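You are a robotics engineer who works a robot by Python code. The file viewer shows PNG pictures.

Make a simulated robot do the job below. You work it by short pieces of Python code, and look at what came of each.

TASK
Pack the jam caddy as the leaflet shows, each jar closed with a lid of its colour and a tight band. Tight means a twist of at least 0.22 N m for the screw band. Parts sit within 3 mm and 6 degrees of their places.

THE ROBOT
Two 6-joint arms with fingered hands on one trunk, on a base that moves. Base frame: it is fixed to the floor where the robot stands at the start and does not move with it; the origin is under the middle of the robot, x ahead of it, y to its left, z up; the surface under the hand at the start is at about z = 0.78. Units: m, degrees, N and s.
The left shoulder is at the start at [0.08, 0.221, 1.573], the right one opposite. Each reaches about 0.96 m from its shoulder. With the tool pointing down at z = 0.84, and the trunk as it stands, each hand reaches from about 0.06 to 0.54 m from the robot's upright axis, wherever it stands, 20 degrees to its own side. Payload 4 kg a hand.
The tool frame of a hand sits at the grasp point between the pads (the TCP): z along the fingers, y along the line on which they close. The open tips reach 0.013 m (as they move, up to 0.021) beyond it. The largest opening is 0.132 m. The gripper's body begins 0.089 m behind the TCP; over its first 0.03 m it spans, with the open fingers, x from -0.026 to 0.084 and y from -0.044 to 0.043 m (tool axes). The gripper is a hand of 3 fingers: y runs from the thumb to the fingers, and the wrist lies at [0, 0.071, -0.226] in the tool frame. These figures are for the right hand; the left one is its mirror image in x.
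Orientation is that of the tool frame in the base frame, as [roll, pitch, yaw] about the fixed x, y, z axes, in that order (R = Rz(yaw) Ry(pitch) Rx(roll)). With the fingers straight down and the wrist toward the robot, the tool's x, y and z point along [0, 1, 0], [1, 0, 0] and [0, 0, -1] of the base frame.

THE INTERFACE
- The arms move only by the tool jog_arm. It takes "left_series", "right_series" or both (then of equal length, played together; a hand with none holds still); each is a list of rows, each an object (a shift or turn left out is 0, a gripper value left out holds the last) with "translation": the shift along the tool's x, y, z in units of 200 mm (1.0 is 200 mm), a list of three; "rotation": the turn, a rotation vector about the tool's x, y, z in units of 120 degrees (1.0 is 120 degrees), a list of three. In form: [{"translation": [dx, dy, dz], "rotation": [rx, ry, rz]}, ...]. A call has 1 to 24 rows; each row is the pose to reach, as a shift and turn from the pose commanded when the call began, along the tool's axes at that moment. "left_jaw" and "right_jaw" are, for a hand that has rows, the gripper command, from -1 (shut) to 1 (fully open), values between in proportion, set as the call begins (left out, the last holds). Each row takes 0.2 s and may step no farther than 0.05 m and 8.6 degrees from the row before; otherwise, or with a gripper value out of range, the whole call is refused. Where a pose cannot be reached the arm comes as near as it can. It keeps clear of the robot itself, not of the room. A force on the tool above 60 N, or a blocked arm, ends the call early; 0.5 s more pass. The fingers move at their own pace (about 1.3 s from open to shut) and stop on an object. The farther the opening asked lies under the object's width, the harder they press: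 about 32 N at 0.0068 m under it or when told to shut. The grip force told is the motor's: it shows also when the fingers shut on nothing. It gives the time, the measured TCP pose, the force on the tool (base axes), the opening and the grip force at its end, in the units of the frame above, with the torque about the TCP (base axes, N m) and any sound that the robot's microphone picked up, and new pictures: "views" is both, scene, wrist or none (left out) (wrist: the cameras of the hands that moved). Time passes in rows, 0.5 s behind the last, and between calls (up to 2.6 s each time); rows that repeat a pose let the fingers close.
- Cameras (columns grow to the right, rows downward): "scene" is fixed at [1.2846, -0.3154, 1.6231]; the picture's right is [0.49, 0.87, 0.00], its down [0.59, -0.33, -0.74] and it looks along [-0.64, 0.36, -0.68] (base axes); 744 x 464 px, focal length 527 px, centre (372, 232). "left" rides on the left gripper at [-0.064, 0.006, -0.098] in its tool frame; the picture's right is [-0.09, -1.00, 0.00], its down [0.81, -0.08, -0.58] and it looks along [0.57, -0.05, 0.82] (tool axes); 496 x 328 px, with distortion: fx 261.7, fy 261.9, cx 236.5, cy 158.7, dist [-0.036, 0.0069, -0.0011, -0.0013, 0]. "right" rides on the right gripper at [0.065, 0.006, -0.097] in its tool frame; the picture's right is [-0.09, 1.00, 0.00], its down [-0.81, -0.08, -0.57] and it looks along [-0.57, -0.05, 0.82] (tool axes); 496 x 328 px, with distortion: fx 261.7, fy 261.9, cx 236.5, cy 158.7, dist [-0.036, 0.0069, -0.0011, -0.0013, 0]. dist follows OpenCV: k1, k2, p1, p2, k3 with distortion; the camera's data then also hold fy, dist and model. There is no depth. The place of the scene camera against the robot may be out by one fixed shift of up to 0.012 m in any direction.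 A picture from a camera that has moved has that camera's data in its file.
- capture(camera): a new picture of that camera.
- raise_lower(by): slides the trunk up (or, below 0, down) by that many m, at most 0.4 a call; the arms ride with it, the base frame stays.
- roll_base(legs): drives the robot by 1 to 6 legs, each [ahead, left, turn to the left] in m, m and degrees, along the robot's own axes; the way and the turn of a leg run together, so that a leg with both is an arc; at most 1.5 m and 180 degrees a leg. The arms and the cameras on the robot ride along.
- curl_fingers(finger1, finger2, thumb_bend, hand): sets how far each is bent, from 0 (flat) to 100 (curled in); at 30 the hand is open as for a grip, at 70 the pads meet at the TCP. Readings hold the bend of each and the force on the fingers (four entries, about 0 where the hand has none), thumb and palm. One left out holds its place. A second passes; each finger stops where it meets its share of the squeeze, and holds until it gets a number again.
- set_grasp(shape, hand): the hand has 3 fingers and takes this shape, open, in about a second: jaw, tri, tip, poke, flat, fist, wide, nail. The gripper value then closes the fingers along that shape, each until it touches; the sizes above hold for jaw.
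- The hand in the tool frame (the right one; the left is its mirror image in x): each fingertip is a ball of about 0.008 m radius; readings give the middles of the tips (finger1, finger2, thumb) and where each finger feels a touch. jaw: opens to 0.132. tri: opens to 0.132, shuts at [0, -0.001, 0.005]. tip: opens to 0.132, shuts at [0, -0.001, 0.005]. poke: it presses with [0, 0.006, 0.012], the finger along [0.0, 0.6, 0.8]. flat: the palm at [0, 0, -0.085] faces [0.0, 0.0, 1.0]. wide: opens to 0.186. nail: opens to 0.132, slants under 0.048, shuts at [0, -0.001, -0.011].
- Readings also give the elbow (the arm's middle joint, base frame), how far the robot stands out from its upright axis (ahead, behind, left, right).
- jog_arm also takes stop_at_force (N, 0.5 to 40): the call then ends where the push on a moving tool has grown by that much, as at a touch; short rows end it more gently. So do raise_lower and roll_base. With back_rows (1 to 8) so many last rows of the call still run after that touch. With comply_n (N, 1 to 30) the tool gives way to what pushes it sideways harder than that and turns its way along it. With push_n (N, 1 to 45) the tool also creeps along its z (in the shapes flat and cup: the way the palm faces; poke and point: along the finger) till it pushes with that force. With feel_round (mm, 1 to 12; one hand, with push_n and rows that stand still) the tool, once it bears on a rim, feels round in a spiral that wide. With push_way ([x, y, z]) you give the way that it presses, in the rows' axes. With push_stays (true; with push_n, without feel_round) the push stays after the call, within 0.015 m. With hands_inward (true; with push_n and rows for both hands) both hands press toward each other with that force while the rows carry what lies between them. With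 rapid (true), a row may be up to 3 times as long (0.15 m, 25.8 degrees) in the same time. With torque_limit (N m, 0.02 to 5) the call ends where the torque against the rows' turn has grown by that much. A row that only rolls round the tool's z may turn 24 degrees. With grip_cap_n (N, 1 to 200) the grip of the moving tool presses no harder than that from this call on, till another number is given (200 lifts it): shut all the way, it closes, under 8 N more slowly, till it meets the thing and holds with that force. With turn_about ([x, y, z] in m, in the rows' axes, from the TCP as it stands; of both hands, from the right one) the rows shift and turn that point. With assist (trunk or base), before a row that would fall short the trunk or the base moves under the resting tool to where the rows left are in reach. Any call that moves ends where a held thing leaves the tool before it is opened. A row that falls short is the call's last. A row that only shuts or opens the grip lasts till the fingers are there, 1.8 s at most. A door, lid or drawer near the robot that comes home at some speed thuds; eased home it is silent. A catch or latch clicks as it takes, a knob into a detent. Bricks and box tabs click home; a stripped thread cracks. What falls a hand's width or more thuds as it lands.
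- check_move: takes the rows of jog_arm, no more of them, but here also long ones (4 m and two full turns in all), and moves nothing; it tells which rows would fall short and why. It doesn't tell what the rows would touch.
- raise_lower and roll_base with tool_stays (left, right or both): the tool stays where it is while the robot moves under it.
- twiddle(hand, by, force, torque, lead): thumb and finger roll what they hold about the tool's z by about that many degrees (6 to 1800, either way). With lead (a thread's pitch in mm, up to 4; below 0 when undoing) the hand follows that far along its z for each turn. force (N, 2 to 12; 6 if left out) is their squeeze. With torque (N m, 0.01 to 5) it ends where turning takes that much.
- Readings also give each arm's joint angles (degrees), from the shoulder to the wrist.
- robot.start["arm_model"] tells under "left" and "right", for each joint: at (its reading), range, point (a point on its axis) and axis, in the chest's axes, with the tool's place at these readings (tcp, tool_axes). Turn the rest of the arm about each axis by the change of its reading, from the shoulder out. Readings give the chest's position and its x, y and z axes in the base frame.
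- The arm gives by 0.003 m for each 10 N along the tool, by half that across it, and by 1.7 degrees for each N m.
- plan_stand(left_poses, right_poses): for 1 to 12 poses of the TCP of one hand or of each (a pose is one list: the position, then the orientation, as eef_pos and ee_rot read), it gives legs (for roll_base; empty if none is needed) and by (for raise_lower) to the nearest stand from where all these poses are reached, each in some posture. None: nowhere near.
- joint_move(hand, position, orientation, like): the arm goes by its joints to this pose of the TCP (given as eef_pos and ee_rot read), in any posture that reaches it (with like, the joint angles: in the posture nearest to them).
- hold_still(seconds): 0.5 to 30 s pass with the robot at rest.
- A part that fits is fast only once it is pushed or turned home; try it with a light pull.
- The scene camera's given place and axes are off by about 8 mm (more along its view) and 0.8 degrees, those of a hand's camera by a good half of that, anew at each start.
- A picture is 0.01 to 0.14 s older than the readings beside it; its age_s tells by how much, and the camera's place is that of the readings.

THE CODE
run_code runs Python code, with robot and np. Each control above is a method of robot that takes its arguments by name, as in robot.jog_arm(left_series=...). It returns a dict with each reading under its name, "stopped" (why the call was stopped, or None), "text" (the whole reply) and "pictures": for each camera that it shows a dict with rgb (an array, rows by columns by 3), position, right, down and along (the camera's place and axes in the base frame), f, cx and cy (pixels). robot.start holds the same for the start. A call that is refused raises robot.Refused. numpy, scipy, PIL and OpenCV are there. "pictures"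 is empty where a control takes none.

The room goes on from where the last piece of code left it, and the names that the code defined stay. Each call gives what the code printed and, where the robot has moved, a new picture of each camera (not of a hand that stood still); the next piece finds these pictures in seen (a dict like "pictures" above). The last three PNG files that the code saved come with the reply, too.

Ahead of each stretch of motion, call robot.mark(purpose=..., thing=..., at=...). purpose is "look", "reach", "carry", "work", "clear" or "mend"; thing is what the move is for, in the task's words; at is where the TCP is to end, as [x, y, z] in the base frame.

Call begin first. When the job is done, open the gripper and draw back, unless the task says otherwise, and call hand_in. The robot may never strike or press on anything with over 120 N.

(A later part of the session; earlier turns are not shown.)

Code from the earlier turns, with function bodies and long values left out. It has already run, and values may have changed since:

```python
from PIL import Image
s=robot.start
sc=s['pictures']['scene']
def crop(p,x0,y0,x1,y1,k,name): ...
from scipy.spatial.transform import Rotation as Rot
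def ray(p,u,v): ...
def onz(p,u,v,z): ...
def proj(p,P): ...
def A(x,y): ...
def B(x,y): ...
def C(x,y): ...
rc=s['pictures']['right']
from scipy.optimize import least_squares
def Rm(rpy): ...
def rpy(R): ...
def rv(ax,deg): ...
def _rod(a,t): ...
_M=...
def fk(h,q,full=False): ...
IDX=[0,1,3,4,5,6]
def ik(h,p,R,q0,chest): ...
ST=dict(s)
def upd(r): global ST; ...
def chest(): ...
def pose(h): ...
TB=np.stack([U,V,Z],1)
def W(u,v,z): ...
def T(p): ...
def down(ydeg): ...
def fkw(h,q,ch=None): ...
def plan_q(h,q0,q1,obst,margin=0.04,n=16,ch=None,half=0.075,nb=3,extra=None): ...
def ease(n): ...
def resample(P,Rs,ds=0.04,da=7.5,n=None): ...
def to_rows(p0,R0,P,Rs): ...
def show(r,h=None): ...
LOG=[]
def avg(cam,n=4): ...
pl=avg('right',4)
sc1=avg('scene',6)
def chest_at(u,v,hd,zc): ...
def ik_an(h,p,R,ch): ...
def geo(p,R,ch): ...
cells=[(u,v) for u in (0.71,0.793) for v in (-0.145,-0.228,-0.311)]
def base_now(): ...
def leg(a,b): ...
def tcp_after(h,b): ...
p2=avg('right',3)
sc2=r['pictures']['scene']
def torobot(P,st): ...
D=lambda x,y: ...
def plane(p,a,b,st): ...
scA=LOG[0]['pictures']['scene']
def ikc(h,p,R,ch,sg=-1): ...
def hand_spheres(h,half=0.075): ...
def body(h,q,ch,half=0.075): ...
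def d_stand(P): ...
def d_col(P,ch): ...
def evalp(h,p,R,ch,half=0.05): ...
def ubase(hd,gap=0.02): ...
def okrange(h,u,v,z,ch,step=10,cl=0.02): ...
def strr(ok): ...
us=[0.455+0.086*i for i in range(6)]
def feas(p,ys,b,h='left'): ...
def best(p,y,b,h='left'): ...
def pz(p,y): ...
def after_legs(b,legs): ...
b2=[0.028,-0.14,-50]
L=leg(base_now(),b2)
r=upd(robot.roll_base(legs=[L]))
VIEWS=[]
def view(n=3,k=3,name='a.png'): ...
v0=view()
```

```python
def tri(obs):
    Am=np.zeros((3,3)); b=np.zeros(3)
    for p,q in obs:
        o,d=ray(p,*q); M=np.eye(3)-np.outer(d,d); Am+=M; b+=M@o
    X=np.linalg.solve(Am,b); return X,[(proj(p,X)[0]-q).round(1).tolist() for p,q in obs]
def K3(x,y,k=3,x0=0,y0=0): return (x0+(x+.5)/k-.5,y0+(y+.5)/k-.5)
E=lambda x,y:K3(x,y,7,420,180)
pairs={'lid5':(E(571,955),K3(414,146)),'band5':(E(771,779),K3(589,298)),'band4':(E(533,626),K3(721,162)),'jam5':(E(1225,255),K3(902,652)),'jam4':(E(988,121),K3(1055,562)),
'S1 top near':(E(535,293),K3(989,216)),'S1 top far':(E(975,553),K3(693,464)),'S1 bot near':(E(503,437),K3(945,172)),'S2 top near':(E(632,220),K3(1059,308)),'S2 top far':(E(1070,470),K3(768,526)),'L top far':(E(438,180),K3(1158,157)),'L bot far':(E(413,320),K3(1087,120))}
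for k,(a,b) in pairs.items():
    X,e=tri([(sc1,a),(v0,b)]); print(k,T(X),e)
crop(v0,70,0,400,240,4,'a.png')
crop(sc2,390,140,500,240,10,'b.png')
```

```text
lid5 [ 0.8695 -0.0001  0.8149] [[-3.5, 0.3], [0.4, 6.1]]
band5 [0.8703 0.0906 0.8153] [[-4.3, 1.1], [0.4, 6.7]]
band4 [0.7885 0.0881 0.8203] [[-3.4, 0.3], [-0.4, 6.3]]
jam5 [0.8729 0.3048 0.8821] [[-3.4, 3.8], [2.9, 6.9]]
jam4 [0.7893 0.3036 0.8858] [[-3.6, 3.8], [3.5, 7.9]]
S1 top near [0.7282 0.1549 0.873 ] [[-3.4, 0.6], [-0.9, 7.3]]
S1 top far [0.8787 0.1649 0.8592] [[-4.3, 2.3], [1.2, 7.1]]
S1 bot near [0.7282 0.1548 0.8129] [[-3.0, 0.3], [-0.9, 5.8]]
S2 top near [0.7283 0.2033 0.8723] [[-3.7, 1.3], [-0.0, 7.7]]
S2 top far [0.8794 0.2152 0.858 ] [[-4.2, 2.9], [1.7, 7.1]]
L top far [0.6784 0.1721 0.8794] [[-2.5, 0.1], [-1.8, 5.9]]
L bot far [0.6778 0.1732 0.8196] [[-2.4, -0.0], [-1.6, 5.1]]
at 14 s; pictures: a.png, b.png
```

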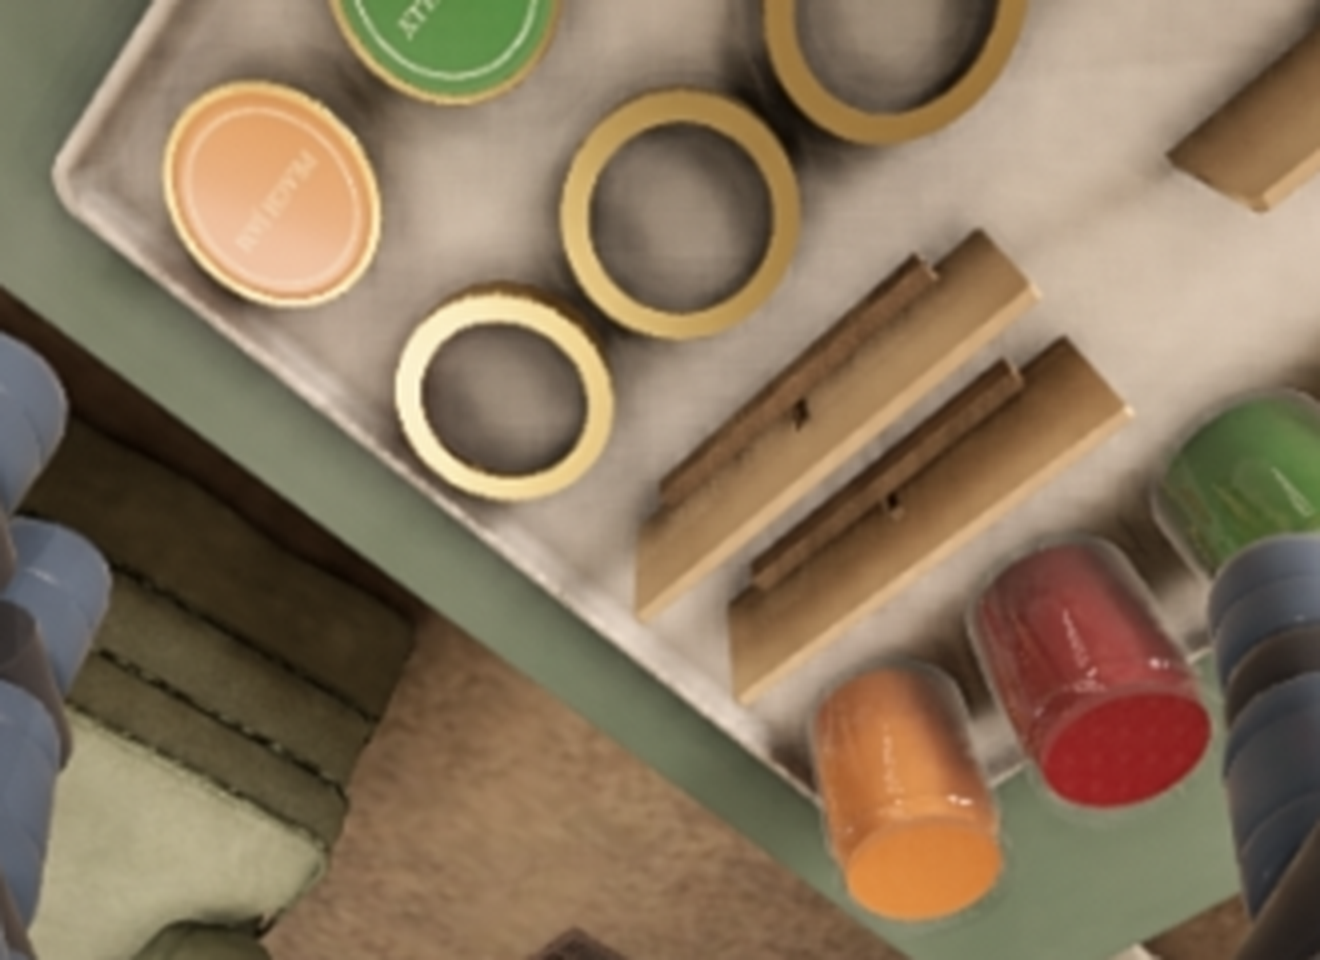

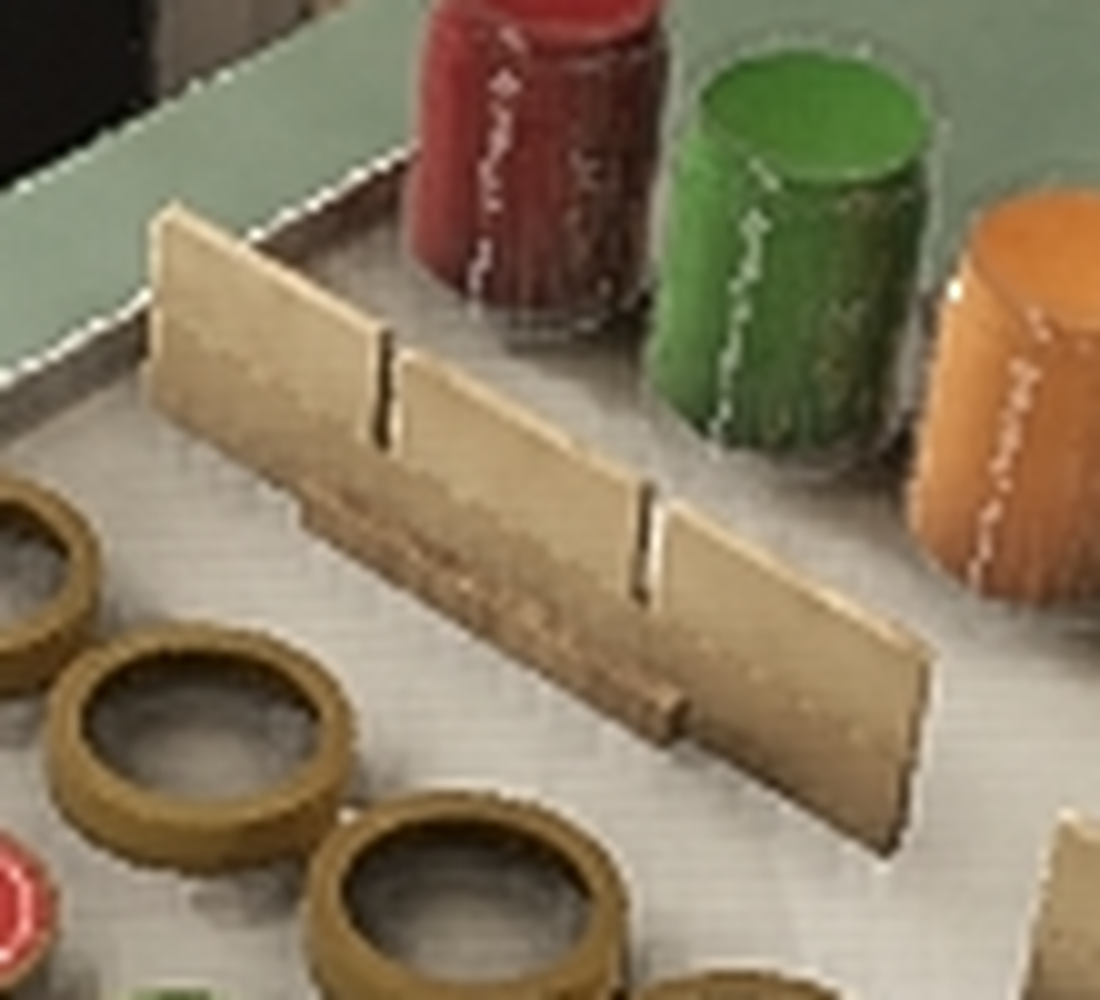

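```python
def tagcam(p,st,h): p['tp']=np.array(st[h+'_eef_pos']); p['tR']=Rm(st[h+'_ee_rot']); p['cam']=h; return p
tagcam(rc,s,'right'); tagcam(pl,LOG[0],'right'); tagcam(p2,LOG[1],'right'); v0['cam']='left'
for p in (sc,sc1,sc2,scA): p['cam']='scene'
CAL={'scene':np.zeros(6),'left':np.zeros(6),'right':np.zeros(6)}
def cor(p,cal=None):
    "camera with the fitted mount correction (shift in m and turn in rad, in its own axes)"
    c=(cal or CAL)[p['cam']]; M=np.stack([p['right'],p['down'],p['along']],1); u_,_,vt=np.linalg.svd(M); M=u_@vt
    M2=M@Rot.from_rotvec(c[3:]).as_matrix(); q=dict(p); q['position']=np.array(p['position'])+M@c[:3]; q['right'],q['down'],q['along']=M2.T; return q
class BA:
    def __init__(s): s.x={}; s.f=[]
    def add(s,k,v): s.x[k]=np.atleast_1d(np.array(v,float))
    def solve(s,free=None,loss='soft_l1',cov=False):
        ks=[k for k in s.x if free is None or k in free]; n=np.cumsum([0]+[len(s.x[k]) for k in ks])
        def un(v):
            d=dict(s.x); d.update({k:v[n[i]:n[i+1]] for i,k in enumerate(ks)}); return d
        fun=lambda v:np.concatenate([np.ravel(f(un(v))) for f in s.f]) if False else (lambda d:np.concatenate([np.ravel(f(d)) for f in s.f]))(un(v))
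        r=least_squares(fun,np.concatenate([s.x[k] for k in ks]),loss=loss,x_scale=0.003,max_nfev=60); s.x=un(r.x); s.r=r
        try: sd=np.sqrt(np.diag(np.linalg.inv(r.jac.T@r.jac))); s.sd={k:sd[n[i]:n[i+1]] for i,k in enumerate(ks)}
        except Exception: s.sd={}
        print('rms',np.sqrt(np.mean(r.fun**2)).round(2),len(r.fun)); return s.x
def campriors(b):
    for c,(a,t) in {'scene':(0.012,0.014),'left':(0.004,0.008),'right':(0.004,0.008)}.items():
        b.add(c,CAL[c]); b.f.append(lambda d,c=c,a=a,t=t:d[c]/np.r_[[a]*3,[t]*3])
F=lambda x,y:K3(x,y,4,70,0); G=lambda x,y:K3(x,y,10,390,140); RF=lambda x,y:(495-K3(x,y)[0],327-K3(x,y)[1])
PT={'lid5':[(sc1,E(571,955)),(v0,F(272,194))],'band5':[(sc1,E(771,779)),(v0,F(504,397))],'band4':[(sc1,E(533,626)),(v0,F(681,215))],'jam5':[(sc1,E(1225,255)),(v0,F(924,868))],'jam4':[(sc1,E(988,121)),(v0,F(1127,750))],
'S1tn':[(sc1,E(538,292)),(v0,F(1038,291))],'S1tf':[(sc1,E(975,549)),(v0,F(643,616))],'S1bn':[(sc1,E(503,437)),(v0,F(980,229))],'S2tn':[(sc1,E(633,220)),(v0,F(1131,410))],'S2tf':[(sc1,E(1070,467)),(v0,F(742,700))],'Ltf':[(sc1,E(436,179)),(v0,F(1260,208))],'Lbf':[(sc1,E(413,320)),(v0,F(1168,158))],
'tabfl':[(sc1,(672,224)),(v0,K3(975,785))],
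'st_bl':[(sc1,C(875,330)),(rc,K3(459,371)),(pl,RF(241,953)),(p2,RF(698,433))],'st_br':[(sc1,C(153,745)),(pl,RF(1349,840)),(p2,RF(982,326))],'st_rl':[(sc1,C(1090,512)),(rc,K3(866,234)),(p2,RF(585,382))],'st_rr':[(sc1,C(343,1022)),(rc,K3(995,793))],
'st_tl':[(sc1,C(1013,68)),(rc,K3(876,870)),(p2,RF(561,97))],'st_tr':[(sc1,C(85,563)),(p2,RF(890,79))],
'cad_nl':[(sc1,B(610,92)),(rc,K3(991,97))],'cad_nr':[(sc1,B(102,462)),(rc,K3(1070,632))],'cad_fr':[(sc1,B(447,790)),(rc,K3(1466,535))],
'lid0':[(sc1,A(187,413)),(p2,RF(513,457))],'lid1':[(sc1,A(285,484)),(p2,RF(468,427))],'lid2':[(sc1,A(391,558)),(p2,RF(433,403)),(pl,(495-K3(292,630,6,0,100)[0],327-K3(292,630,6,0,100)[1]))]}
del PT['tabfl']
def tipw(st,h,i): return np.array(st[h+'_eef_pos'])+Rm(st[h+'_ee_rot'])@np.array(st[h+'_fingertips'][i])
sc3=LOG[2]['pictures']['scene']; sc3['cam']='scene'
crop(sc3,470,100,560,230,8,'a.png'); crop(sc2,620,0,700,80,8,'b.png')
H=lambda x,y:K3(x,y,6,300,60); J=lambda x,y:K3(x,y,5,90,0)
FT=[(sc,H(470,873),tipw(s,'right',0)),(sc,H(407,889),tipw(s,'right',1)),(sc,H(220,627),tipw(s,'right',2)),(scA,J(257,1065),tipw(LOG[0],'right',2)),(scA,J(625,897),tipw(LOG[0],'right',1))]
ba=BA(); campriors(ba)
for k,o in PT.items():
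    ba.add(k,tri(o)[0])
    for p,q in o: ba.f.append(lambda d,k=k,p=p,q=q:(proj(cor(p,d),d[k])[0]-q)/0.6)
for p,q,X in FT: ba.f.append(lambda d,p=p,q=q,X=X:(proj(cor(p,d),X)[0]-q)/1.0)
def samez(ks,sd=0.0007): ba.f.append(lambda d:np.array([d[k][2]-d[ks[0]][2] for k in ks[1:]])/sd)
samez(['lid5','lid0','lid1','lid2']);samez(['band5','band4']);samez(['jam5','jam4']);samez(['S1tn','S1tf','S2tn','S2tf','Ltf']);samez(['S1bn','Lbf']);samez(['st_bl','st_br','st_rl','st_rr'],0.002);samez(['st_tl','st_tr']);samez(['cad_nl','cad_nr','cad_fr'])
x=ba.solve()
for c in CAL: CAL[c]=x[c]; print(c,x[c],ba.sd[c])
for k in PT: print(k,T(x[k]),ba.sd[k],[(proj(cor(p),x[k])[0]-q).round(1).tolist() for p,q in PT[k]])
print([(proj(cor(p),X)[0]-q).round(1).tolist() for p,q,X in FT])
print([proj(cor(sc3),tipw(LOG[2],'left',i))[0] for i in range(3)],[proj(cor(sc2),tipw(LOG[1],'left',i))[0] for i in range(3)])
```

```text
rms 0.59 152
scene [ 0.0069  0.0192  0.0064  0.004  -0.009   0.0018] [0.005  0.0056 0.0036 0.0052 0.0046 0.0026]
left [ 0.0002  0.0051  0.0015 -0.005   0.0018 -0.0058] [0.0029 0.0032 0.0021 0.0082 0.0065 0.0056]
right [ 0.0004  0.0045 -0.0045  0.0012  0.0066  0.0001] [0.0014 0.0015 0.0017 0.0019 0.0028 0.0034]
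lid5 [ 0.876  -0.0009  0.7999] [0.0019 0.0022 0.0017] [[0.1, 0.0], [0.0, -0.1]]
band5 [0.8759 0.0922 0.7999] [0.002  0.0025 0.0025] [[-0.2, 0.1], [0.0, 0.1]]
band4 [0.7914 0.0917 0.7998] [0.0019 0.0023 0.0025] [[-0.2, -0.0], [-0.0, 0.1]]
jam5 [0.875  0.3052 0.8744] [0.0025 0.0038 0.0031] [[0.1, -0.5], [-0.2, -0.2]]
jam4 [0.7913 0.3073 0.8745] [0.0026 0.0037 0.0031] [[0.0, 0.3], [0.1, 0.0]]
S1tn [0.7269 0.1671 0.8468] [0.0021 0.0025 0.0025] [[-0.2, -0.1], [-0.0, 0.1]]
S1tf [0.8829 0.1671 0.8469] [0.0021 0.0029 0.0025] [[-0.2, 0.2], [0.1, 0.1]]
S1bn [0.7268 0.1652 0.7857] [0.0023 0.0028 0.0036] [[0.1, -0.0], [-0.0, -0.1]]
S2tn [0.7264 0.2168 0.8468] [0.0023 0.0029 0.0026] [[-0.2, 0.0], [-0.0, 0.1]]
S2tf [0.8833 0.2173 0.8469] [0.0022 0.0032 0.0026] [[-0.0, 0.2], [0.1, 0.0]]
Ltf [0.671  0.1897 0.8468] [0.0025 0.0027 0.0026] [[0.5, -0.3], [-0.1, -0.2]]
Lbf [0.6711 0.1887 0.7857] [0.0027 0.0029 0.0036] [[0.1, 0.0], [0.0, -0.0]]
st_bl [ 0.4219 -0.1524  0.782 ] [0.0011 0.0012 0.0019] [[-1.3, -0.3], [-0.0, -0.5], [-0.2, -0.1], [0.6, 1.0]]
st_br [ 0.4218 -0.5707  0.783 ] [0.0014 0.0017 0.0022] [[-0.1, 0.2], [0.2, -0.3], [-0.0, 1.0]]
st_rl [ 0.6106 -0.1519  0.7812] [0.0009 0.0012 0.002 ] [[-0.3, -0.3], [0.2, -0.2], [-0.4, 0.1]]
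st_rr [ 0.6123 -0.5702  0.7822] [0.0014 0.0016 0.002 ] [[-0.1, -0.0], [0.0, -0.1]]
st_tl [ 0.5684 -0.1484  1.0409] [0.0012 0.0013 0.0016] [[0.2, 0.2], [-0.0, 0.2], [0.4, -1.4]]
st_tr [ 0.5693 -0.57    1.041 ] [0.0026 0.0017 0.0017] [[0.0, 0.0], [-0.1, -0.2]]
cad_nl [ 0.6521 -0.1023  0.835 ] [0.0009 0.0014 0.0017] [[1.4, 0.1], [-0.1, 0.2]]
cad_nr [ 0.6583 -0.3586  0.8346] [0.0011 0.0017 0.0017] [[0.6, -0.1], [-0.0, 1.0]]
cad_fr [ 0.8368 -0.3536  0.8353] [0.0016 0.0015 0.0017] [[-0.1, 0.2], [-0.1, -0.3]]
lid0 [ 0.4541 -0.0003  0.7998] [0.0023 0.0014 0.0017] [[-0.1, -0.0], [0.1, 0.1]]
lid1 [ 0.5396 -0.0006  0.8   ] [0.0022 0.0015 0.0017] [[0.2, -0.1], [-0.3, -0.1]]
lid2 [ 0.6238 -0.0014  0.8   ] [0.0012 0.0014 0.0017] [[-0.0, 0.4], [-0.1, 0.0], [0.2, 0.1]]
[[-0.1, -1.7], [-1.5, 0.0], [-0.1, -0.3], [0.3, -0.2], [1.2, 0.9]]
[array([499.1409, 205.568 ]), array([513.2752, 206.1986]), array([501.9229, 156.1725])] [array([649.8089,  55.8977]), array([659.6225,  56.1578]), array([641.896 ,  32.8376])]
at 14 s; pictures: a.png, b.png
```

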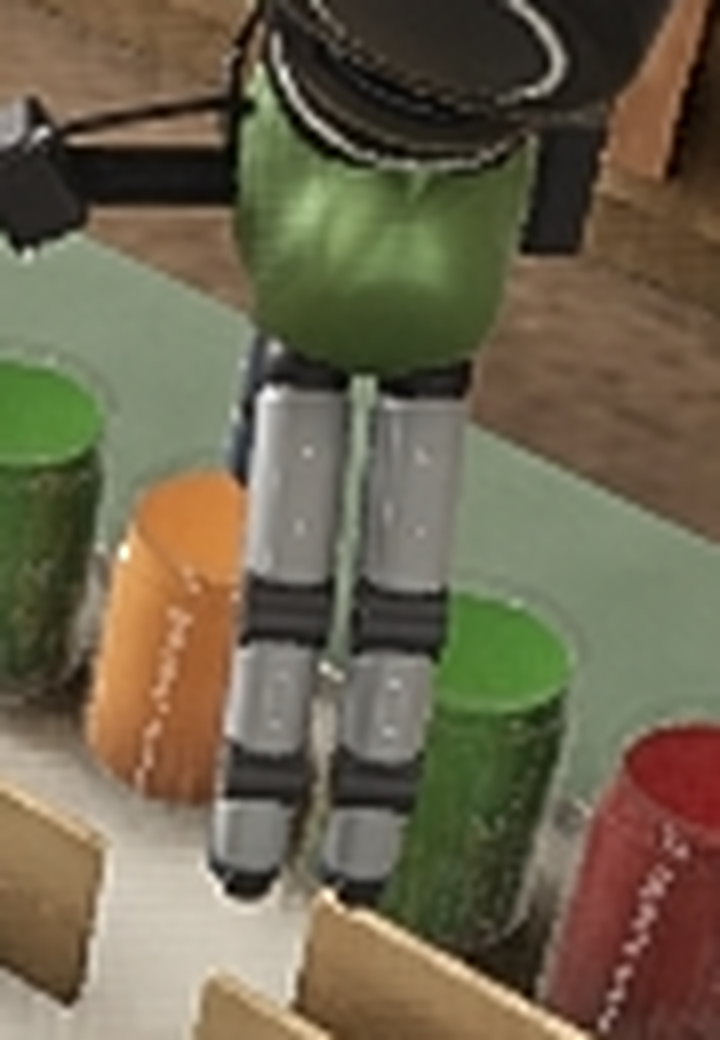

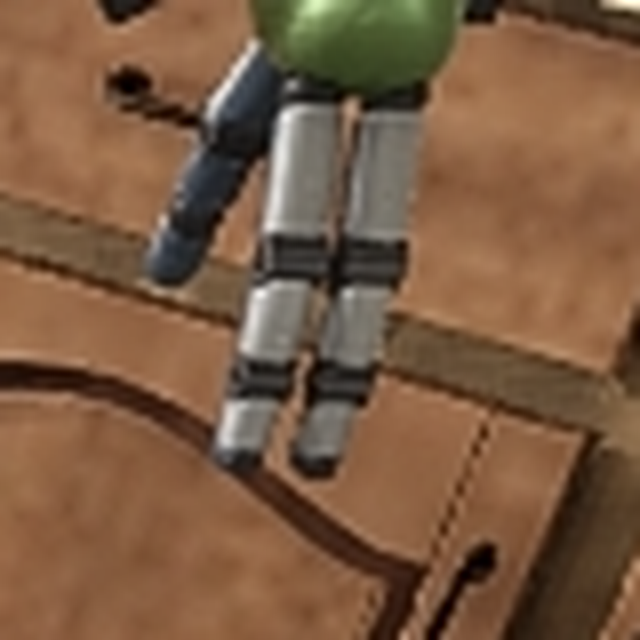

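```python
def tpose(h='left'):
    p,R=pose(h); y=T(R[:,1]); return np.r_[T(p),np.degrees(np.arctan2(y[1],y[0]))%360]
def unwrap(y,ref): return ref+(y-ref+180)%360-180
def curve(wps,rad=0.04):
    wps=[np.array(w,float) for w in wps]; out=[wps[0]]
    for i in range(1,len(wps)-1):
        a,b,c=wps[i-1:i+2]; la=np.linalg.norm((b-a)[:3])+1e-9; lc=np.linalg.norm((c-b)[:3])+1e-9
        p=b+(a-b)*min(0.5,rad/la); q=b+(c-b)*min(0.5,rad/lc)
        out+=list(np.linspace(out[-1],p,8)[1:])+[(1-t)**2*p+2*t*(1-t)*b+t*t*q for t in np.linspace(0,1,9)[1:]]
    out+=list(np.linspace(out[-1],wps[-1],10)[1:]); return np.array(out)
def plan(wps,h='left',ds=0.045,da=8.2,rad=0.04,start=None,n=None,tilt=None):
    p0,R0=start or pose(h); y=T(R0[:,1]); s0=np.r_[T(p0),unwrap(np.degrees(np.arctan2(y[1],y[0])),wps[0][3])]
    Cv=curve([s0]+list(wps),rad); err=Rot.from_matrix(down(s0[3]).T@R0).as_rotvec(); tl=np.zeros(3) if tilt is None else np.array(tilt)
    f=np.linspace(1,0,len(Cv))
    return resample([W(*c[:3]) for c in Cv],[down(c[3])@Rot.from_rotvec(err*g+tl*(1-g)).as_matrix() for c,g in zip(Cv,f)],ds,da,n)
def audit(P,Rs,h='left',ch=None,half=0.05,verbose=True):
    ch=ch or chest(); rg=_M[h]['rng']; o=[]; qs=[]
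    for p,R in zip(P,Rs):
        q,d=ikc(h,p,R,ch); c,r=body(h,q,ch,half); qs.append(q)
        o.append([d,np.minimum(q-rg[:,0],rg[:,1]-q)[IDX].min(),abs(q[5]),(d_stand(c)-r).min(),(d_col(c,ch)-r).min()])
    o=np.array(o); jump=np.abs(np.diff(qs,axis=0)).max() if len(qs)>1 else 0
    ok=o[:,0].max()<0.7165 and o[:,1].min()>0.5 and o[:,3].min()>0.012 and o[:,4].min()>0.005 and jump<60
    if verbose or not ok: print('audit n=%d stretch %.3f jointmargin %.0f bend>=%.0f stand %.3f column %.3f jump %.0f'%(len(P),o[:,0].max(),o[:,1].min(),o[:,2].min(),o[:,3].min(),o[:,4].min(),jump),'ok' if ok else 'NOT OK')
    return ok
def jawv(w): return float(np.clip(2*w/0.132-1,-1,1))
def run(P,Rs,w=None,h='left',hold=0,quiet=False,**kw):
    p0,R0=pose(h); rows=to_rows(p0,R0,P,Rs); rows+= [rows[-1]]*hold
    a={h+'_series':rows}
    if w is not None: a[h+'_jaw']=jawv(w)
    r=upd(robot.jog_arm(**a,**kw))
    if not quiet: show(r,h); print('   err mm',(1000*T(np.array(r[h+'_eef_pos'])-P[-1])).round(1),'chest z',r['chest position'][2])
    return r
def go(wps,w=None,h='left',hold=0,ds=0.045,da=8.2,rad=0.04,n=None,half=0.05,tilt=None,**kw):
    P,Rs=plan(wps,h,ds,da,rad,n=n,tilt=tilt)
    assert audit(P,Rs,h,half=half) and len(P)+hold<=24
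    return run(P,Rs,w,h,hold,**kw)
def mark(purpose,thing,t): robot.mark(purpose=purpose,thing=thing,at=[float(a) for a in W(*t[:3])])
Ln=T(onz(cor(sc1),*G(170,208),0.8468)); Lf=T(ba.x['Ltf']); print(Ln,Lf,np.linalg.norm(Ln-Lf))
Lc=(Ln+Lf)/2
mark('reach','long divider',[Lc[0],Lc[1],0.832])
r=go([[Lc[0],Lc[1],0.935,270]],w=0.10)
v1=view()
```

```text
[0.4304 0.1908 0.8468] [0.671  0.1897 0.8468] 0.24056467750812913
audit n=9 stretch 0.655 jointmargin 3 bend>=71 stand 0.170 column 0.118 jump 8 ok
left T [0.5511 0.1913 0.9338] z [-0.    -0.002 -1.   ] yaw -90.1 F [0.1, 0.5, 0.7] M [-0.01, 0.01, 0.01] w 0.1007 g 0.1 q [82.2, -4.2, 0.0, 94.6, -35.3, -70.3, -115.8]
t 15.9 stopped: None []
   err mm [ 0.4  1.  -1.2] chest z 1.5716
view 1
at 16 s; pictures: scene, left, a.png
```

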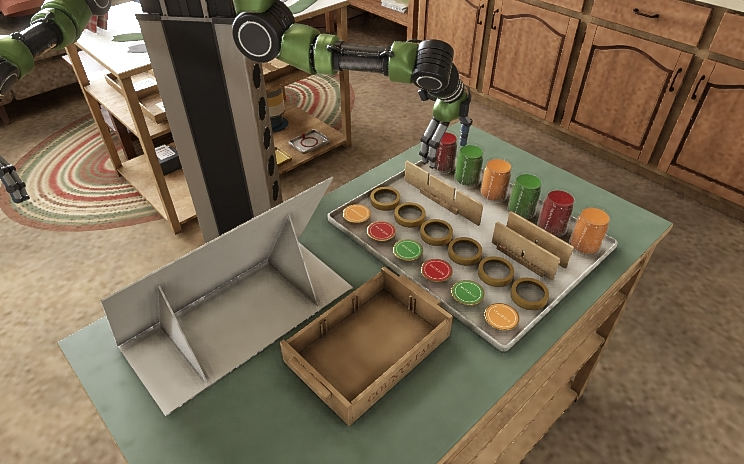

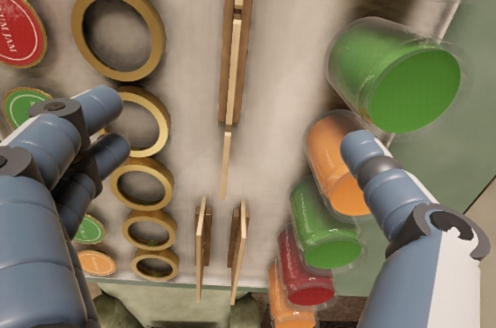

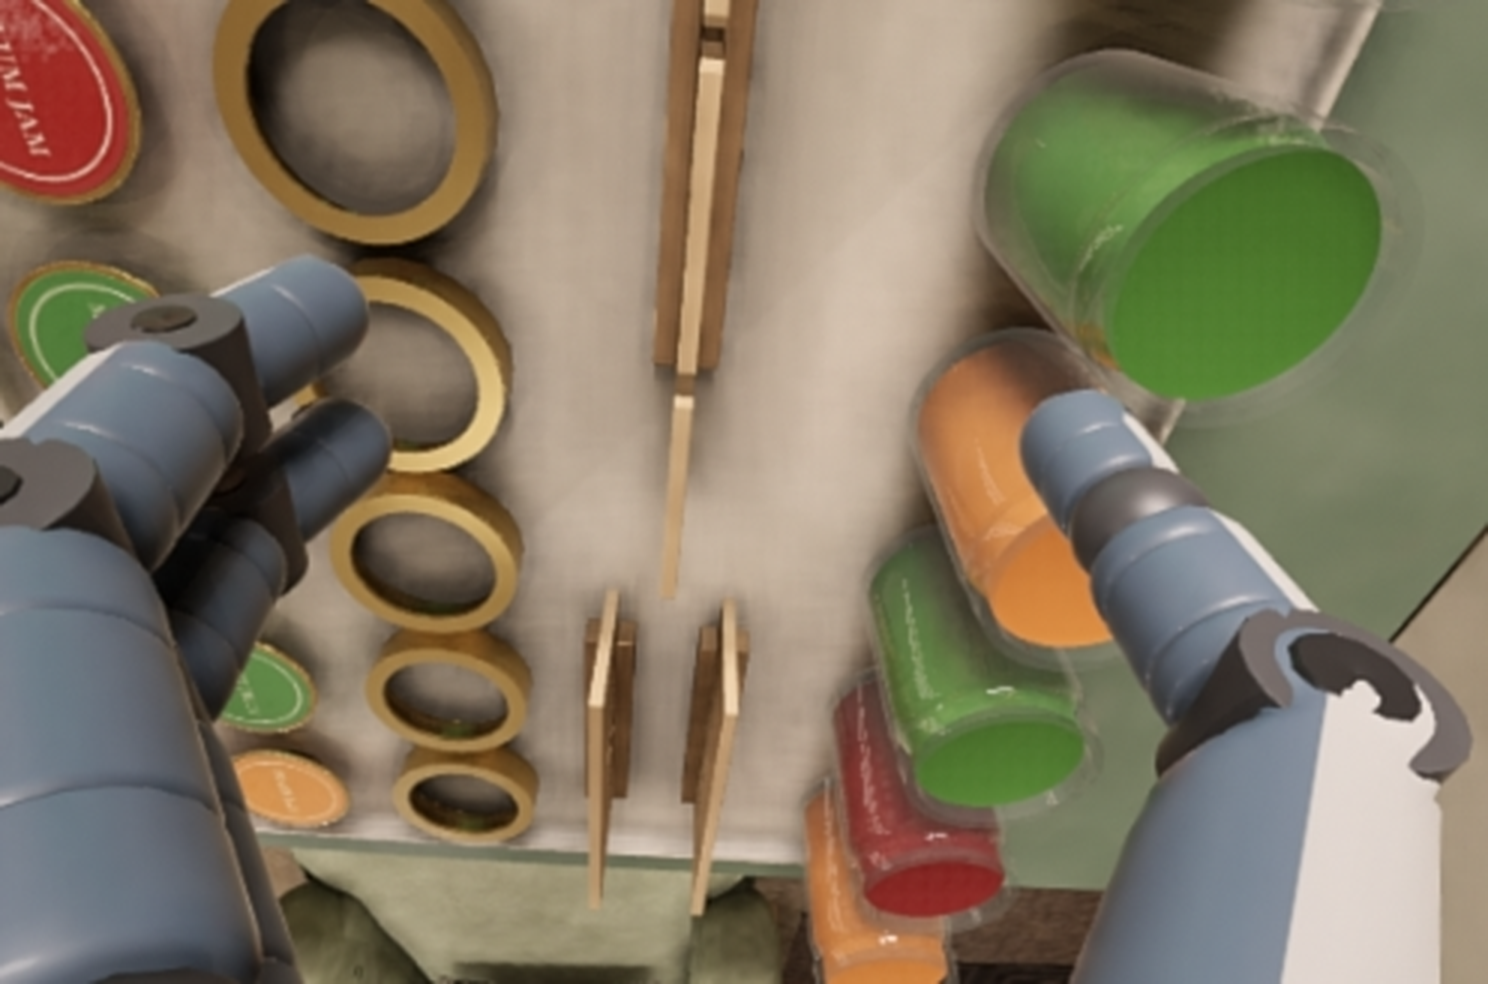

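```python
from scipy.ndimage import map_coordinates, gaussian_filter, binary_dilation, binary_opening, label
from PIL import ImageDraw
v1['cam']='left'
def view(n=3,k=3,name='a.png'):
    ps=[robot.capture(camera='left') for i in range(n)]; p=dict(ps[-1]['pictures']['left'])
    p['rgb']=np.clip(np.mean([q['pictures']['left']['rgb'] for q in ps],0)+.5,0,255).astype(np.uint8)
    upd(ps[-1]); p['tp'],p['tR']=pose('left'); p['tips']=np.array(ST['left_fingertips']); p['cam']='left'; VIEWS.append(p)
    if name: crop(p,0,0,496,328,k,name)
    print('view',len(VIEWS)-1); return p
def scene(n=4): p=avg('scene',n); p['cam']='scene'; return p
def fmask(p):
    if 'mask' not in p:
        a=gaussian_filter(p['rgb'].astype(float),(1,1,0))
        m=(a[...,2]>a[...,0]-6)&(a[...,2]>a[...,1]-6) if p['cam']=='left' else np.zeros(a.shape[:2],bool)
        p['mask']=binary_dilation(binary_opening(m,iterations=2),iterations=6) if m.any() else m
    return p['mask']
def edges(p,fn,ts,d,rng=2.5,mode='grad',thr=6,w=None,sign=0):
    "points of the picture's edge next to the model curve fn(d,t); w: colour weights; mode ridge: a bright line"
    c=cor(p,d); q=proj(c,fn(d,ts)); tg=proj(c,fn(d,ts+1e-4))-q; tg/=np.linalg.norm(tg,axis=1)[:,None]; n=np.stack([tg[:,1],-tg[:,0]],1)
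    Hh,Ww=p['rgb'].shape[:2]; so=np.arange(-rng-1,rng+1.01,0.1)
    if 'sm' not in p: p['sm']=gaussian_filter(p['rgb'].astype(float),(0.6,0.6,0))
    pr=0
    for a in (-0.8,0,0.8):
        xy=q[:,None]+so[None,:,None]*n[:,None]+a*tg[:,None]
        pr=pr+np.stack([map_coordinates(p['sm'][...,k],[xy[...,1],xy[...,0]],order=3,mode='nearest') for k in range(3)],-1)/3
    if w is not None: pr=(pr@np.array(w,float))[...,None]
    if mode=='grad':
        g=(pr[:,10:]-pr[:,:-10])[:,5:-5]; g=np.linalg.norm(g,axis=-1) if not sign else sign*g.sum(-1)
    else: g=(2*pr[:,10:-10]-pr[:,20:]-pr[:,:-20]).sum(-1)*(sign or 1)
    s2=so[10:-10]; i=g.argmax(1); m=fmask(p); qi=np.round(q).astype(int)
    ins=(qi[:,0]>3)&(qi[:,0]<Ww-4)&(qi[:,1]>3)&(qi[:,1]<Hh-4)&((fn(d,ts)-c['position'])@c['along']>0.02)
    ok=ins&(i>0)&(i<len(s2)-1)&(g.max(1)>thr); ok[ok]&=~m[qi[ok,1],qi[ok,0]]
    return ts[ok],(q+s2[i][:,None]*n)[ok],n[ok]
def circ(key,rk,zk=None,dz=0):
    def fn(d,t):
        c=d[key]; z=(d[zk][0] if zk else c[2])+dz; rr=d[rk][0] if isinstance(rk,str) else rk
        return np.stack([c[0]+rr*np.cos(t),c[1]+rr*np.sin(t),z+0*t],1)@TB.T
    return fn
def overlay(p,curves=(),pts=(),box=None,k=3,name='a.png',cal=None):
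    x0,y0,x1,y1=box or (0,0,p['rgb'].shape[1],p['rgb'].shape[0])
    im=Image.fromarray(p['rgb'][y0:y1,x0:x1]).resize(((x1-x0)*k,(y1-y0)*k),Image.BICUBIC); dr=ImageDraw.Draw(im); f=lambda q:(np.array(q)-[x0,y0]+.5)*k-.5
    c=cor(p,cal)
    for cv in curves:
        cv=np.atleast_2d(cv); cv=cv[(cv-c['position'])@c['along']>0.02]
        if len(cv)>1: dr.line([tuple(a) for a in f(proj(c,cv))],fill=(0,255,255),width=1)
        elif len(cv)==1: a=f(proj(c,cv))[0]; dr.line([a[0]-6,a[1],a[0]+6,a[1]],fill=(0,255,255)); dr.line([a[0],a[1]-6,a[0],a[1]+6],fill=(0,255,255))
    for q in pts: a=f(q); dr.ellipse([a[0]-1,a[1]-1,a[0]+1,a[1]+1],fill=(255,0,255))
    im.save(name)
M=dict(CAL)
for i in range(6):
    M['lid%d'%i]=np.array([0.4541+0.0844*i,-0.0005]); M['band%d'%i]=np.array([0.4541+0.0844*i,0.092]); M['jar%d'%i]=np.array([0.4541+0.0844*i,0.307])
for k,v in dict(zl=0.80,zb=0.80,zj=0.8745,rlw=0.026,rbi=0.027,rbo=0.036,rj=0.028).items(): M[k]=np.array([v])
tt=np.linspace(0,2*np.pi,61)
def allc(d): return [circ('lid%d'%i,'rlw','zl')(d,tt) for i in range(6)]+[circ('band%d'%i,r_,'zb')(d,tt) for i in range(6) for r_ in ('rbi','rbo')]+[circ('jar%d'%i,'rj','zj')(d,tt) for i in range(6)]
overlay(v1,allc(M),name='a.png'); overlay(v0,allc(M),name='b.png'); overlay(sc2,allc(M),box=(330,120,630,350),k=5,name='c.png')
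```

```text
at 16 s; pictures: a.png, b.png, c.png
```

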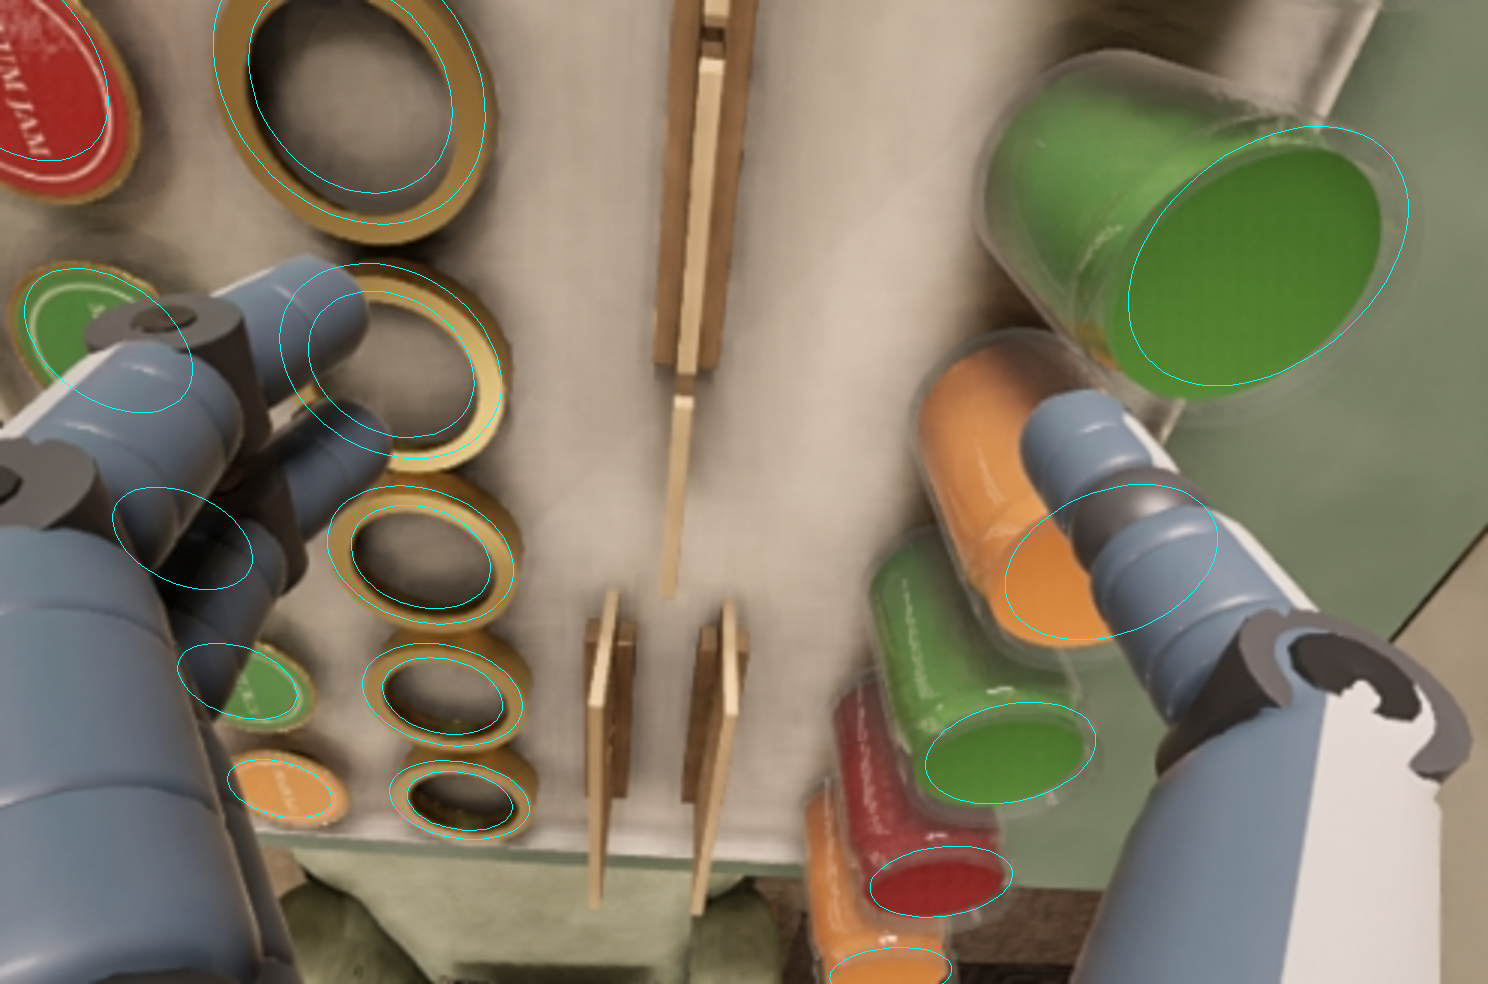

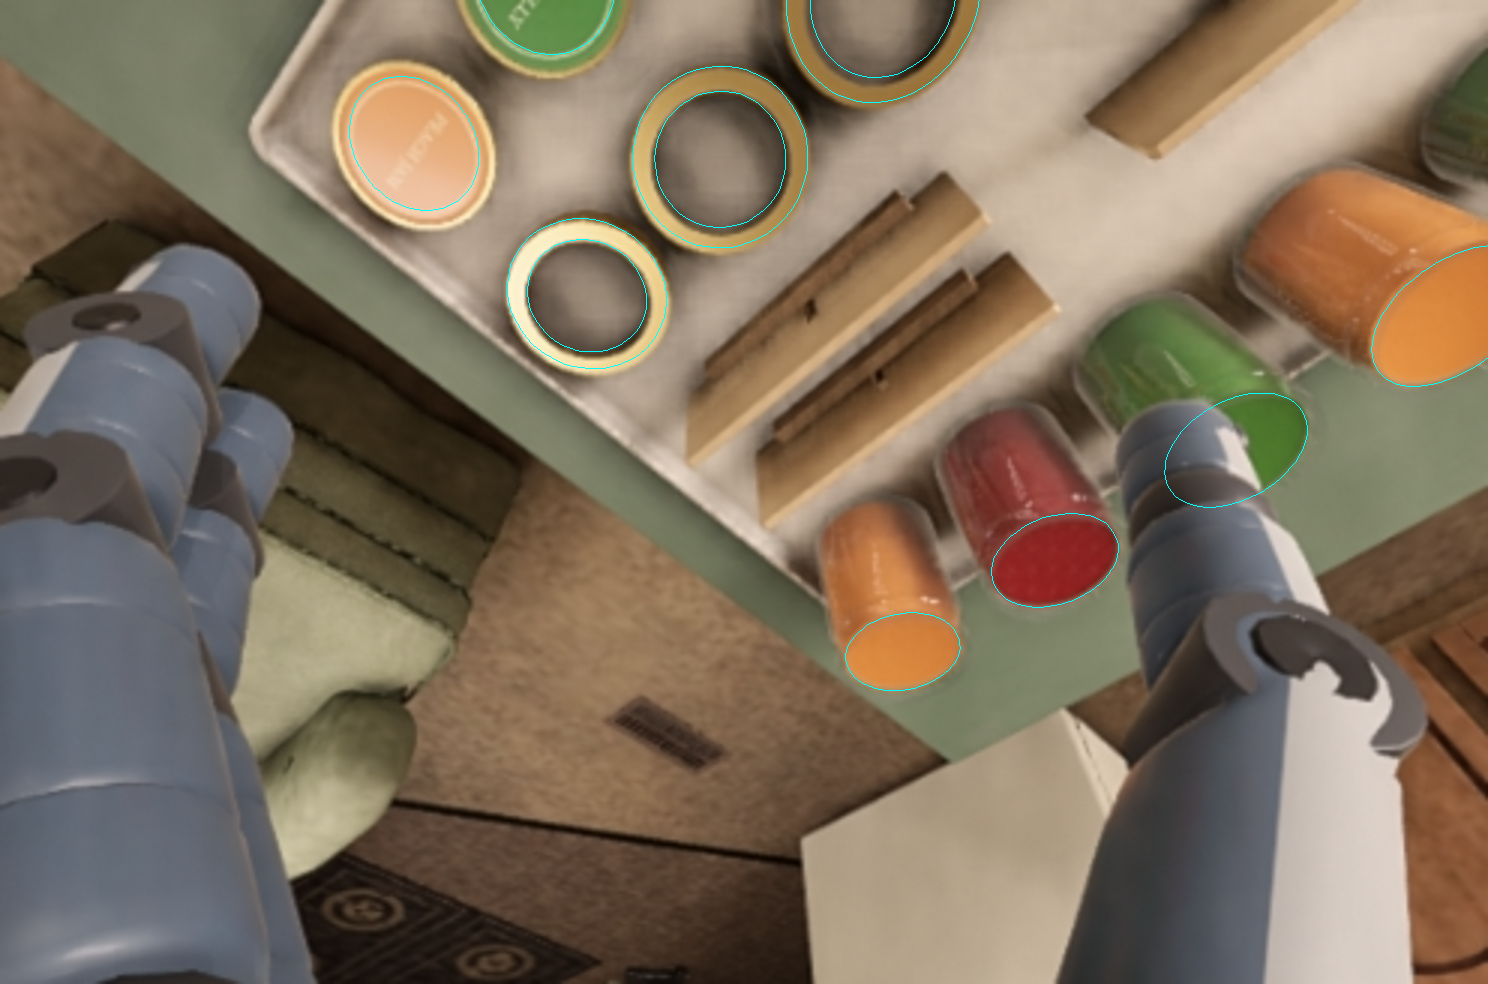

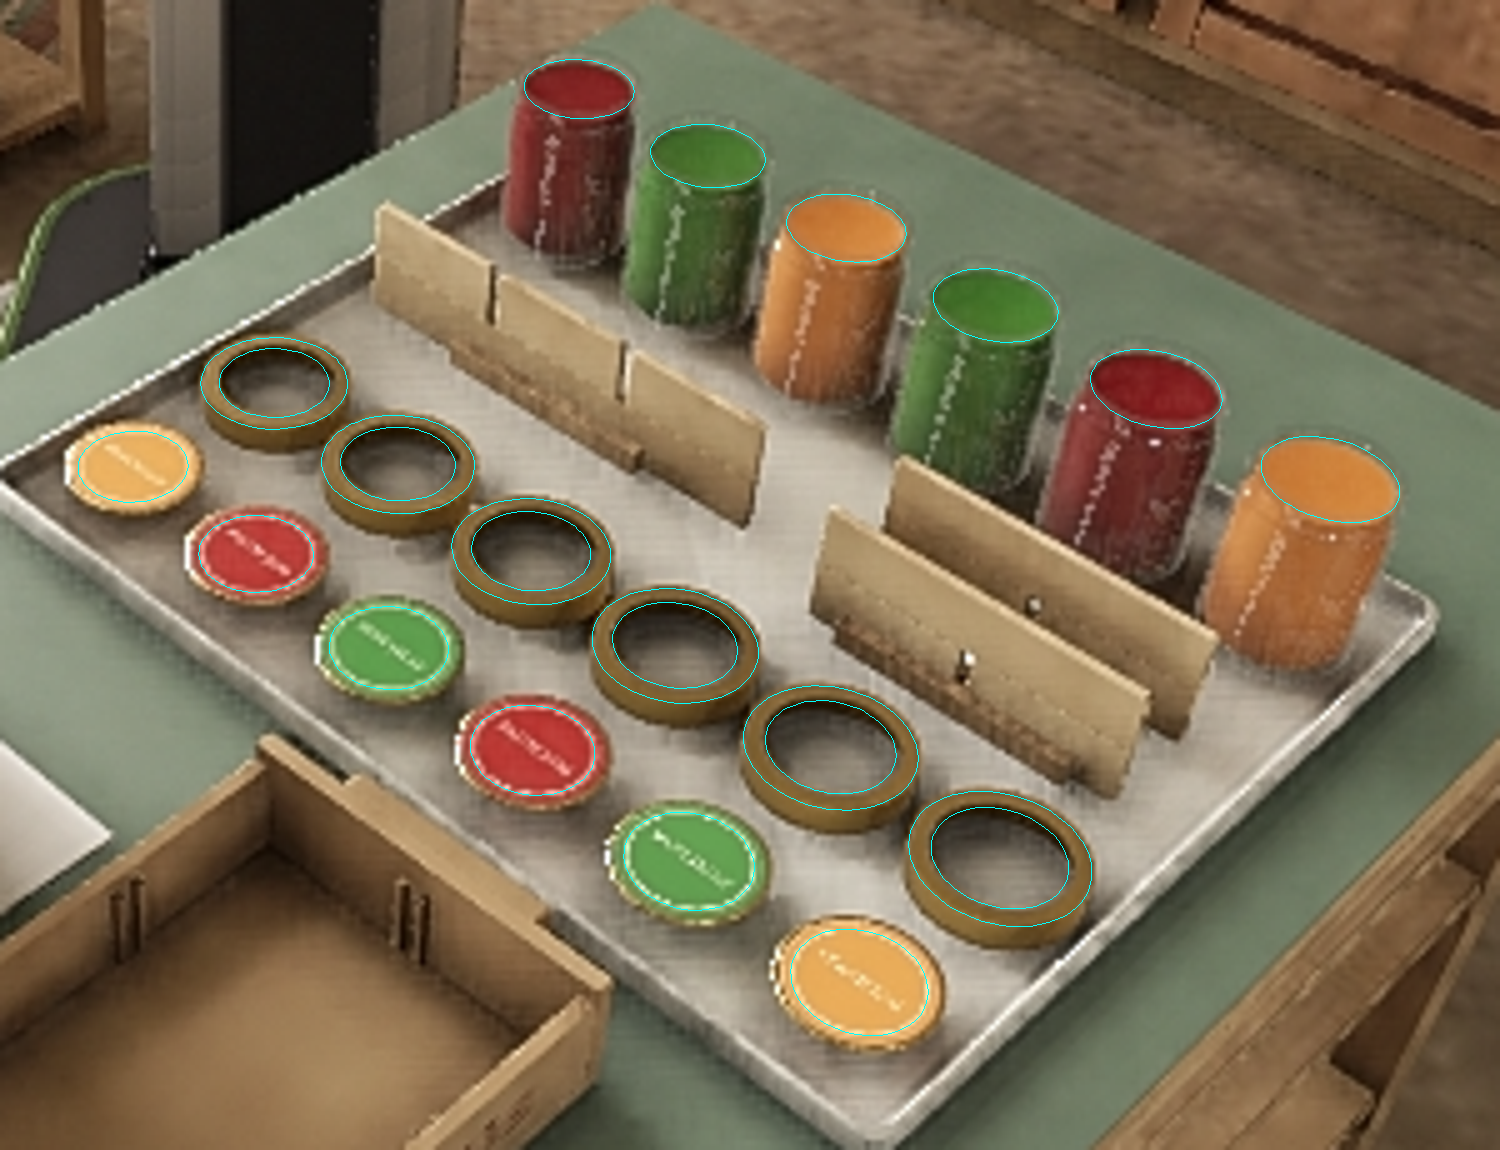

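```python
for k,q in {'Ltf':(669,597),'S1tn':(596,708),'S1tf':(596,907),'S1bn':(612,593),'S2tn':(730,713),'S2tf':(698,913),'band4':(446,699),'band5':(463,802),'lid5':(286,789),'jam4':(935,887)}.items():
    PT[k].append((v1,K3(*q))); ba.f.append(lambda d,k=k,q=K3(*q):(proj(cor(v1,d),d[k])[0]-q)/0.6)
PT['band1']=[(sc1,K3(398,463,5,330,120)),(v1,K3(352,110))]; PT['jam1']=[(sc1,K3(708,156,5,330,120)),(v1,K3(1246,278))]
for k in ('band1','jam1'):
    ba.add(k,tri(PT[k])[0])
    for p,q in PT[k]: ba.f.append(lambda d,k=k,p=p,q=q:(proj(cor(p,d),d[k])[0]-q)/1.0)
samez(['band5','band1']);samez(['jam5','jam1'])
x=ba.solve()
for c in CAL: CAL[c]=x[c]; print(c,x[c],ba.sd[c])
for k in PT: print(k,T(x[k]),[(proj(cor(p),x[k])[0]-q).round(1).tolist() for p,q in PT[k]])
M.update(CAL)
for nm,a,b,zk in [('lid','lid1','lid5','zl'),('band','band1','band5','zb'),('jar','jam1','jam5','zj')]:
    a=T(x[a]);b=T(x[b]); M[zk]=np.array([a[2]])
    for i in range(6): M[nm+str(i)]=(a+(b-a)*(i-1)/4)[:2]
overlay(v1,allc(M),name='a.png')
```

```text
rms 0.61 182
scene [ 0.0063  0.0198  0.0072  0.0045 -0.0086  0.0026] [0.0044 0.0048 0.0023 0.0046 0.0039 0.0022]
left [ 0.0007  0.0026  0.0001 -0.0113 -0.0056 -0.0036] [0.002  0.0019 0.0019 0.0042 0.0057 0.0029]
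right [ 0.0006  0.0048 -0.0043  0.0009  0.0064  0.0005] [0.0014 0.0015 0.0016 0.0019 0.0028 0.0033]
lid5 [ 0.8762 -0.0027  0.8005] [[0.0, 0.2], [0.2, 0.2], [-0.3, -0.2]]
band5 [0.8763 0.0901 0.8012] [[-0.3, 0.2], [0.0, 0.1], [0.1, -0.0]]
band4 [0.7918 0.0901 0.8011] [[-0.2, -0.1], [0.0, 0.2], [-0.1, 0.0]]
jam5 [0.8758 0.3022 0.8764] [[0.2, -0.6], [-0.2, -0.2]]
jam4 [0.7923 0.3033 0.8765] [[-0.2, 0.3], [-0.2, -0.2], [0.4, 0.1]]
S1tn [0.7279 0.1649 0.8482] [[-0.2, -0.0], [-0.5, 0.1], [0.2, -0.7]]
S1tf [0.8834 0.1651 0.8481] [[-0.1, 0.2], [0.2, 0.2], [-0.2, 0.1]]
S1bn [0.7282 0.1635 0.7882] [[0.4, -0.3], [0.0, 0.3], [-0.5, -0.5]]
S2tn [0.7273 0.2143 0.8482] [[-0.3, 0.1], [-0.1, -0.1], [0.3, 0.2]]
S2tf [0.8839 0.2151 0.8482] [[0.0, 0.2], [0.2, -0.0], [-0.1, 0.1]]
Ltf [0.6717 0.1881 0.8474] [[0.4, -0.2], [0.2, -0.5], [0.0, 0.7]]
Lbf [0.6729 0.1864 0.7882] [[0.3, -0.1], [-0.0, -0.1]]
st_bl [ 0.4221 -0.1526  0.7825] [[-1.3, -0.4], [0.0, -0.5], [-0.2, -0.1], [0.6, 1.0]]
st_br [ 0.4218 -0.5703  0.7836] [[-0.0, 0.2], [0.1, -0.3], [0.1, 1.0]]
st_rl [ 0.6105 -0.1522  0.7816] [[-0.3, -0.4], [0.2, -0.2], [-0.4, 0.0]]
st_rr [ 0.612  -0.5701  0.7827] [[-0.1, -0.0], [0.0, -0.1]]
st_tl [ 0.5684 -0.1487  1.041 ] [[0.1, 0.1], [-0.0, 0.2], [0.4, -1.5]]
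st_tr [ 0.5692 -0.5698  1.0411] [[0.0, 0.0], [-0.0, -0.3]]
cad_nl [ 0.652  -0.1028  0.8352] [[1.3, 0.1], [-0.1, 0.2]]
cad_nr [ 0.6581 -0.3588  0.8349] [[0.6, -0.1], [-0.0, 0.9]]
cad_fr [ 0.8365 -0.3539  0.8356] [[-0.1, 0.2], [-0.1, -0.3]]
lid0 [ 0.4544 -0.0007  0.8004] [[-0.1, -0.1], [0.1, 0.2]]
lid1 [ 0.5399 -0.0011  0.8005] [[0.2, -0.1], [-0.3, -0.0]]
lid2 [ 0.6239 -0.0019  0.8005] [[-0.0, 0.3], [-0.1, 0.1], [0.2, 0.1]]
band1 [0.5409 0.0908 0.8013] [[0.4, 0.3], [-0.0, -0.1]]
jam1 [0.5392 0.3019 0.8763] [[-1.0, 0.1], [0.1, 0.2]]
at 16 s; pictures: a.png
```

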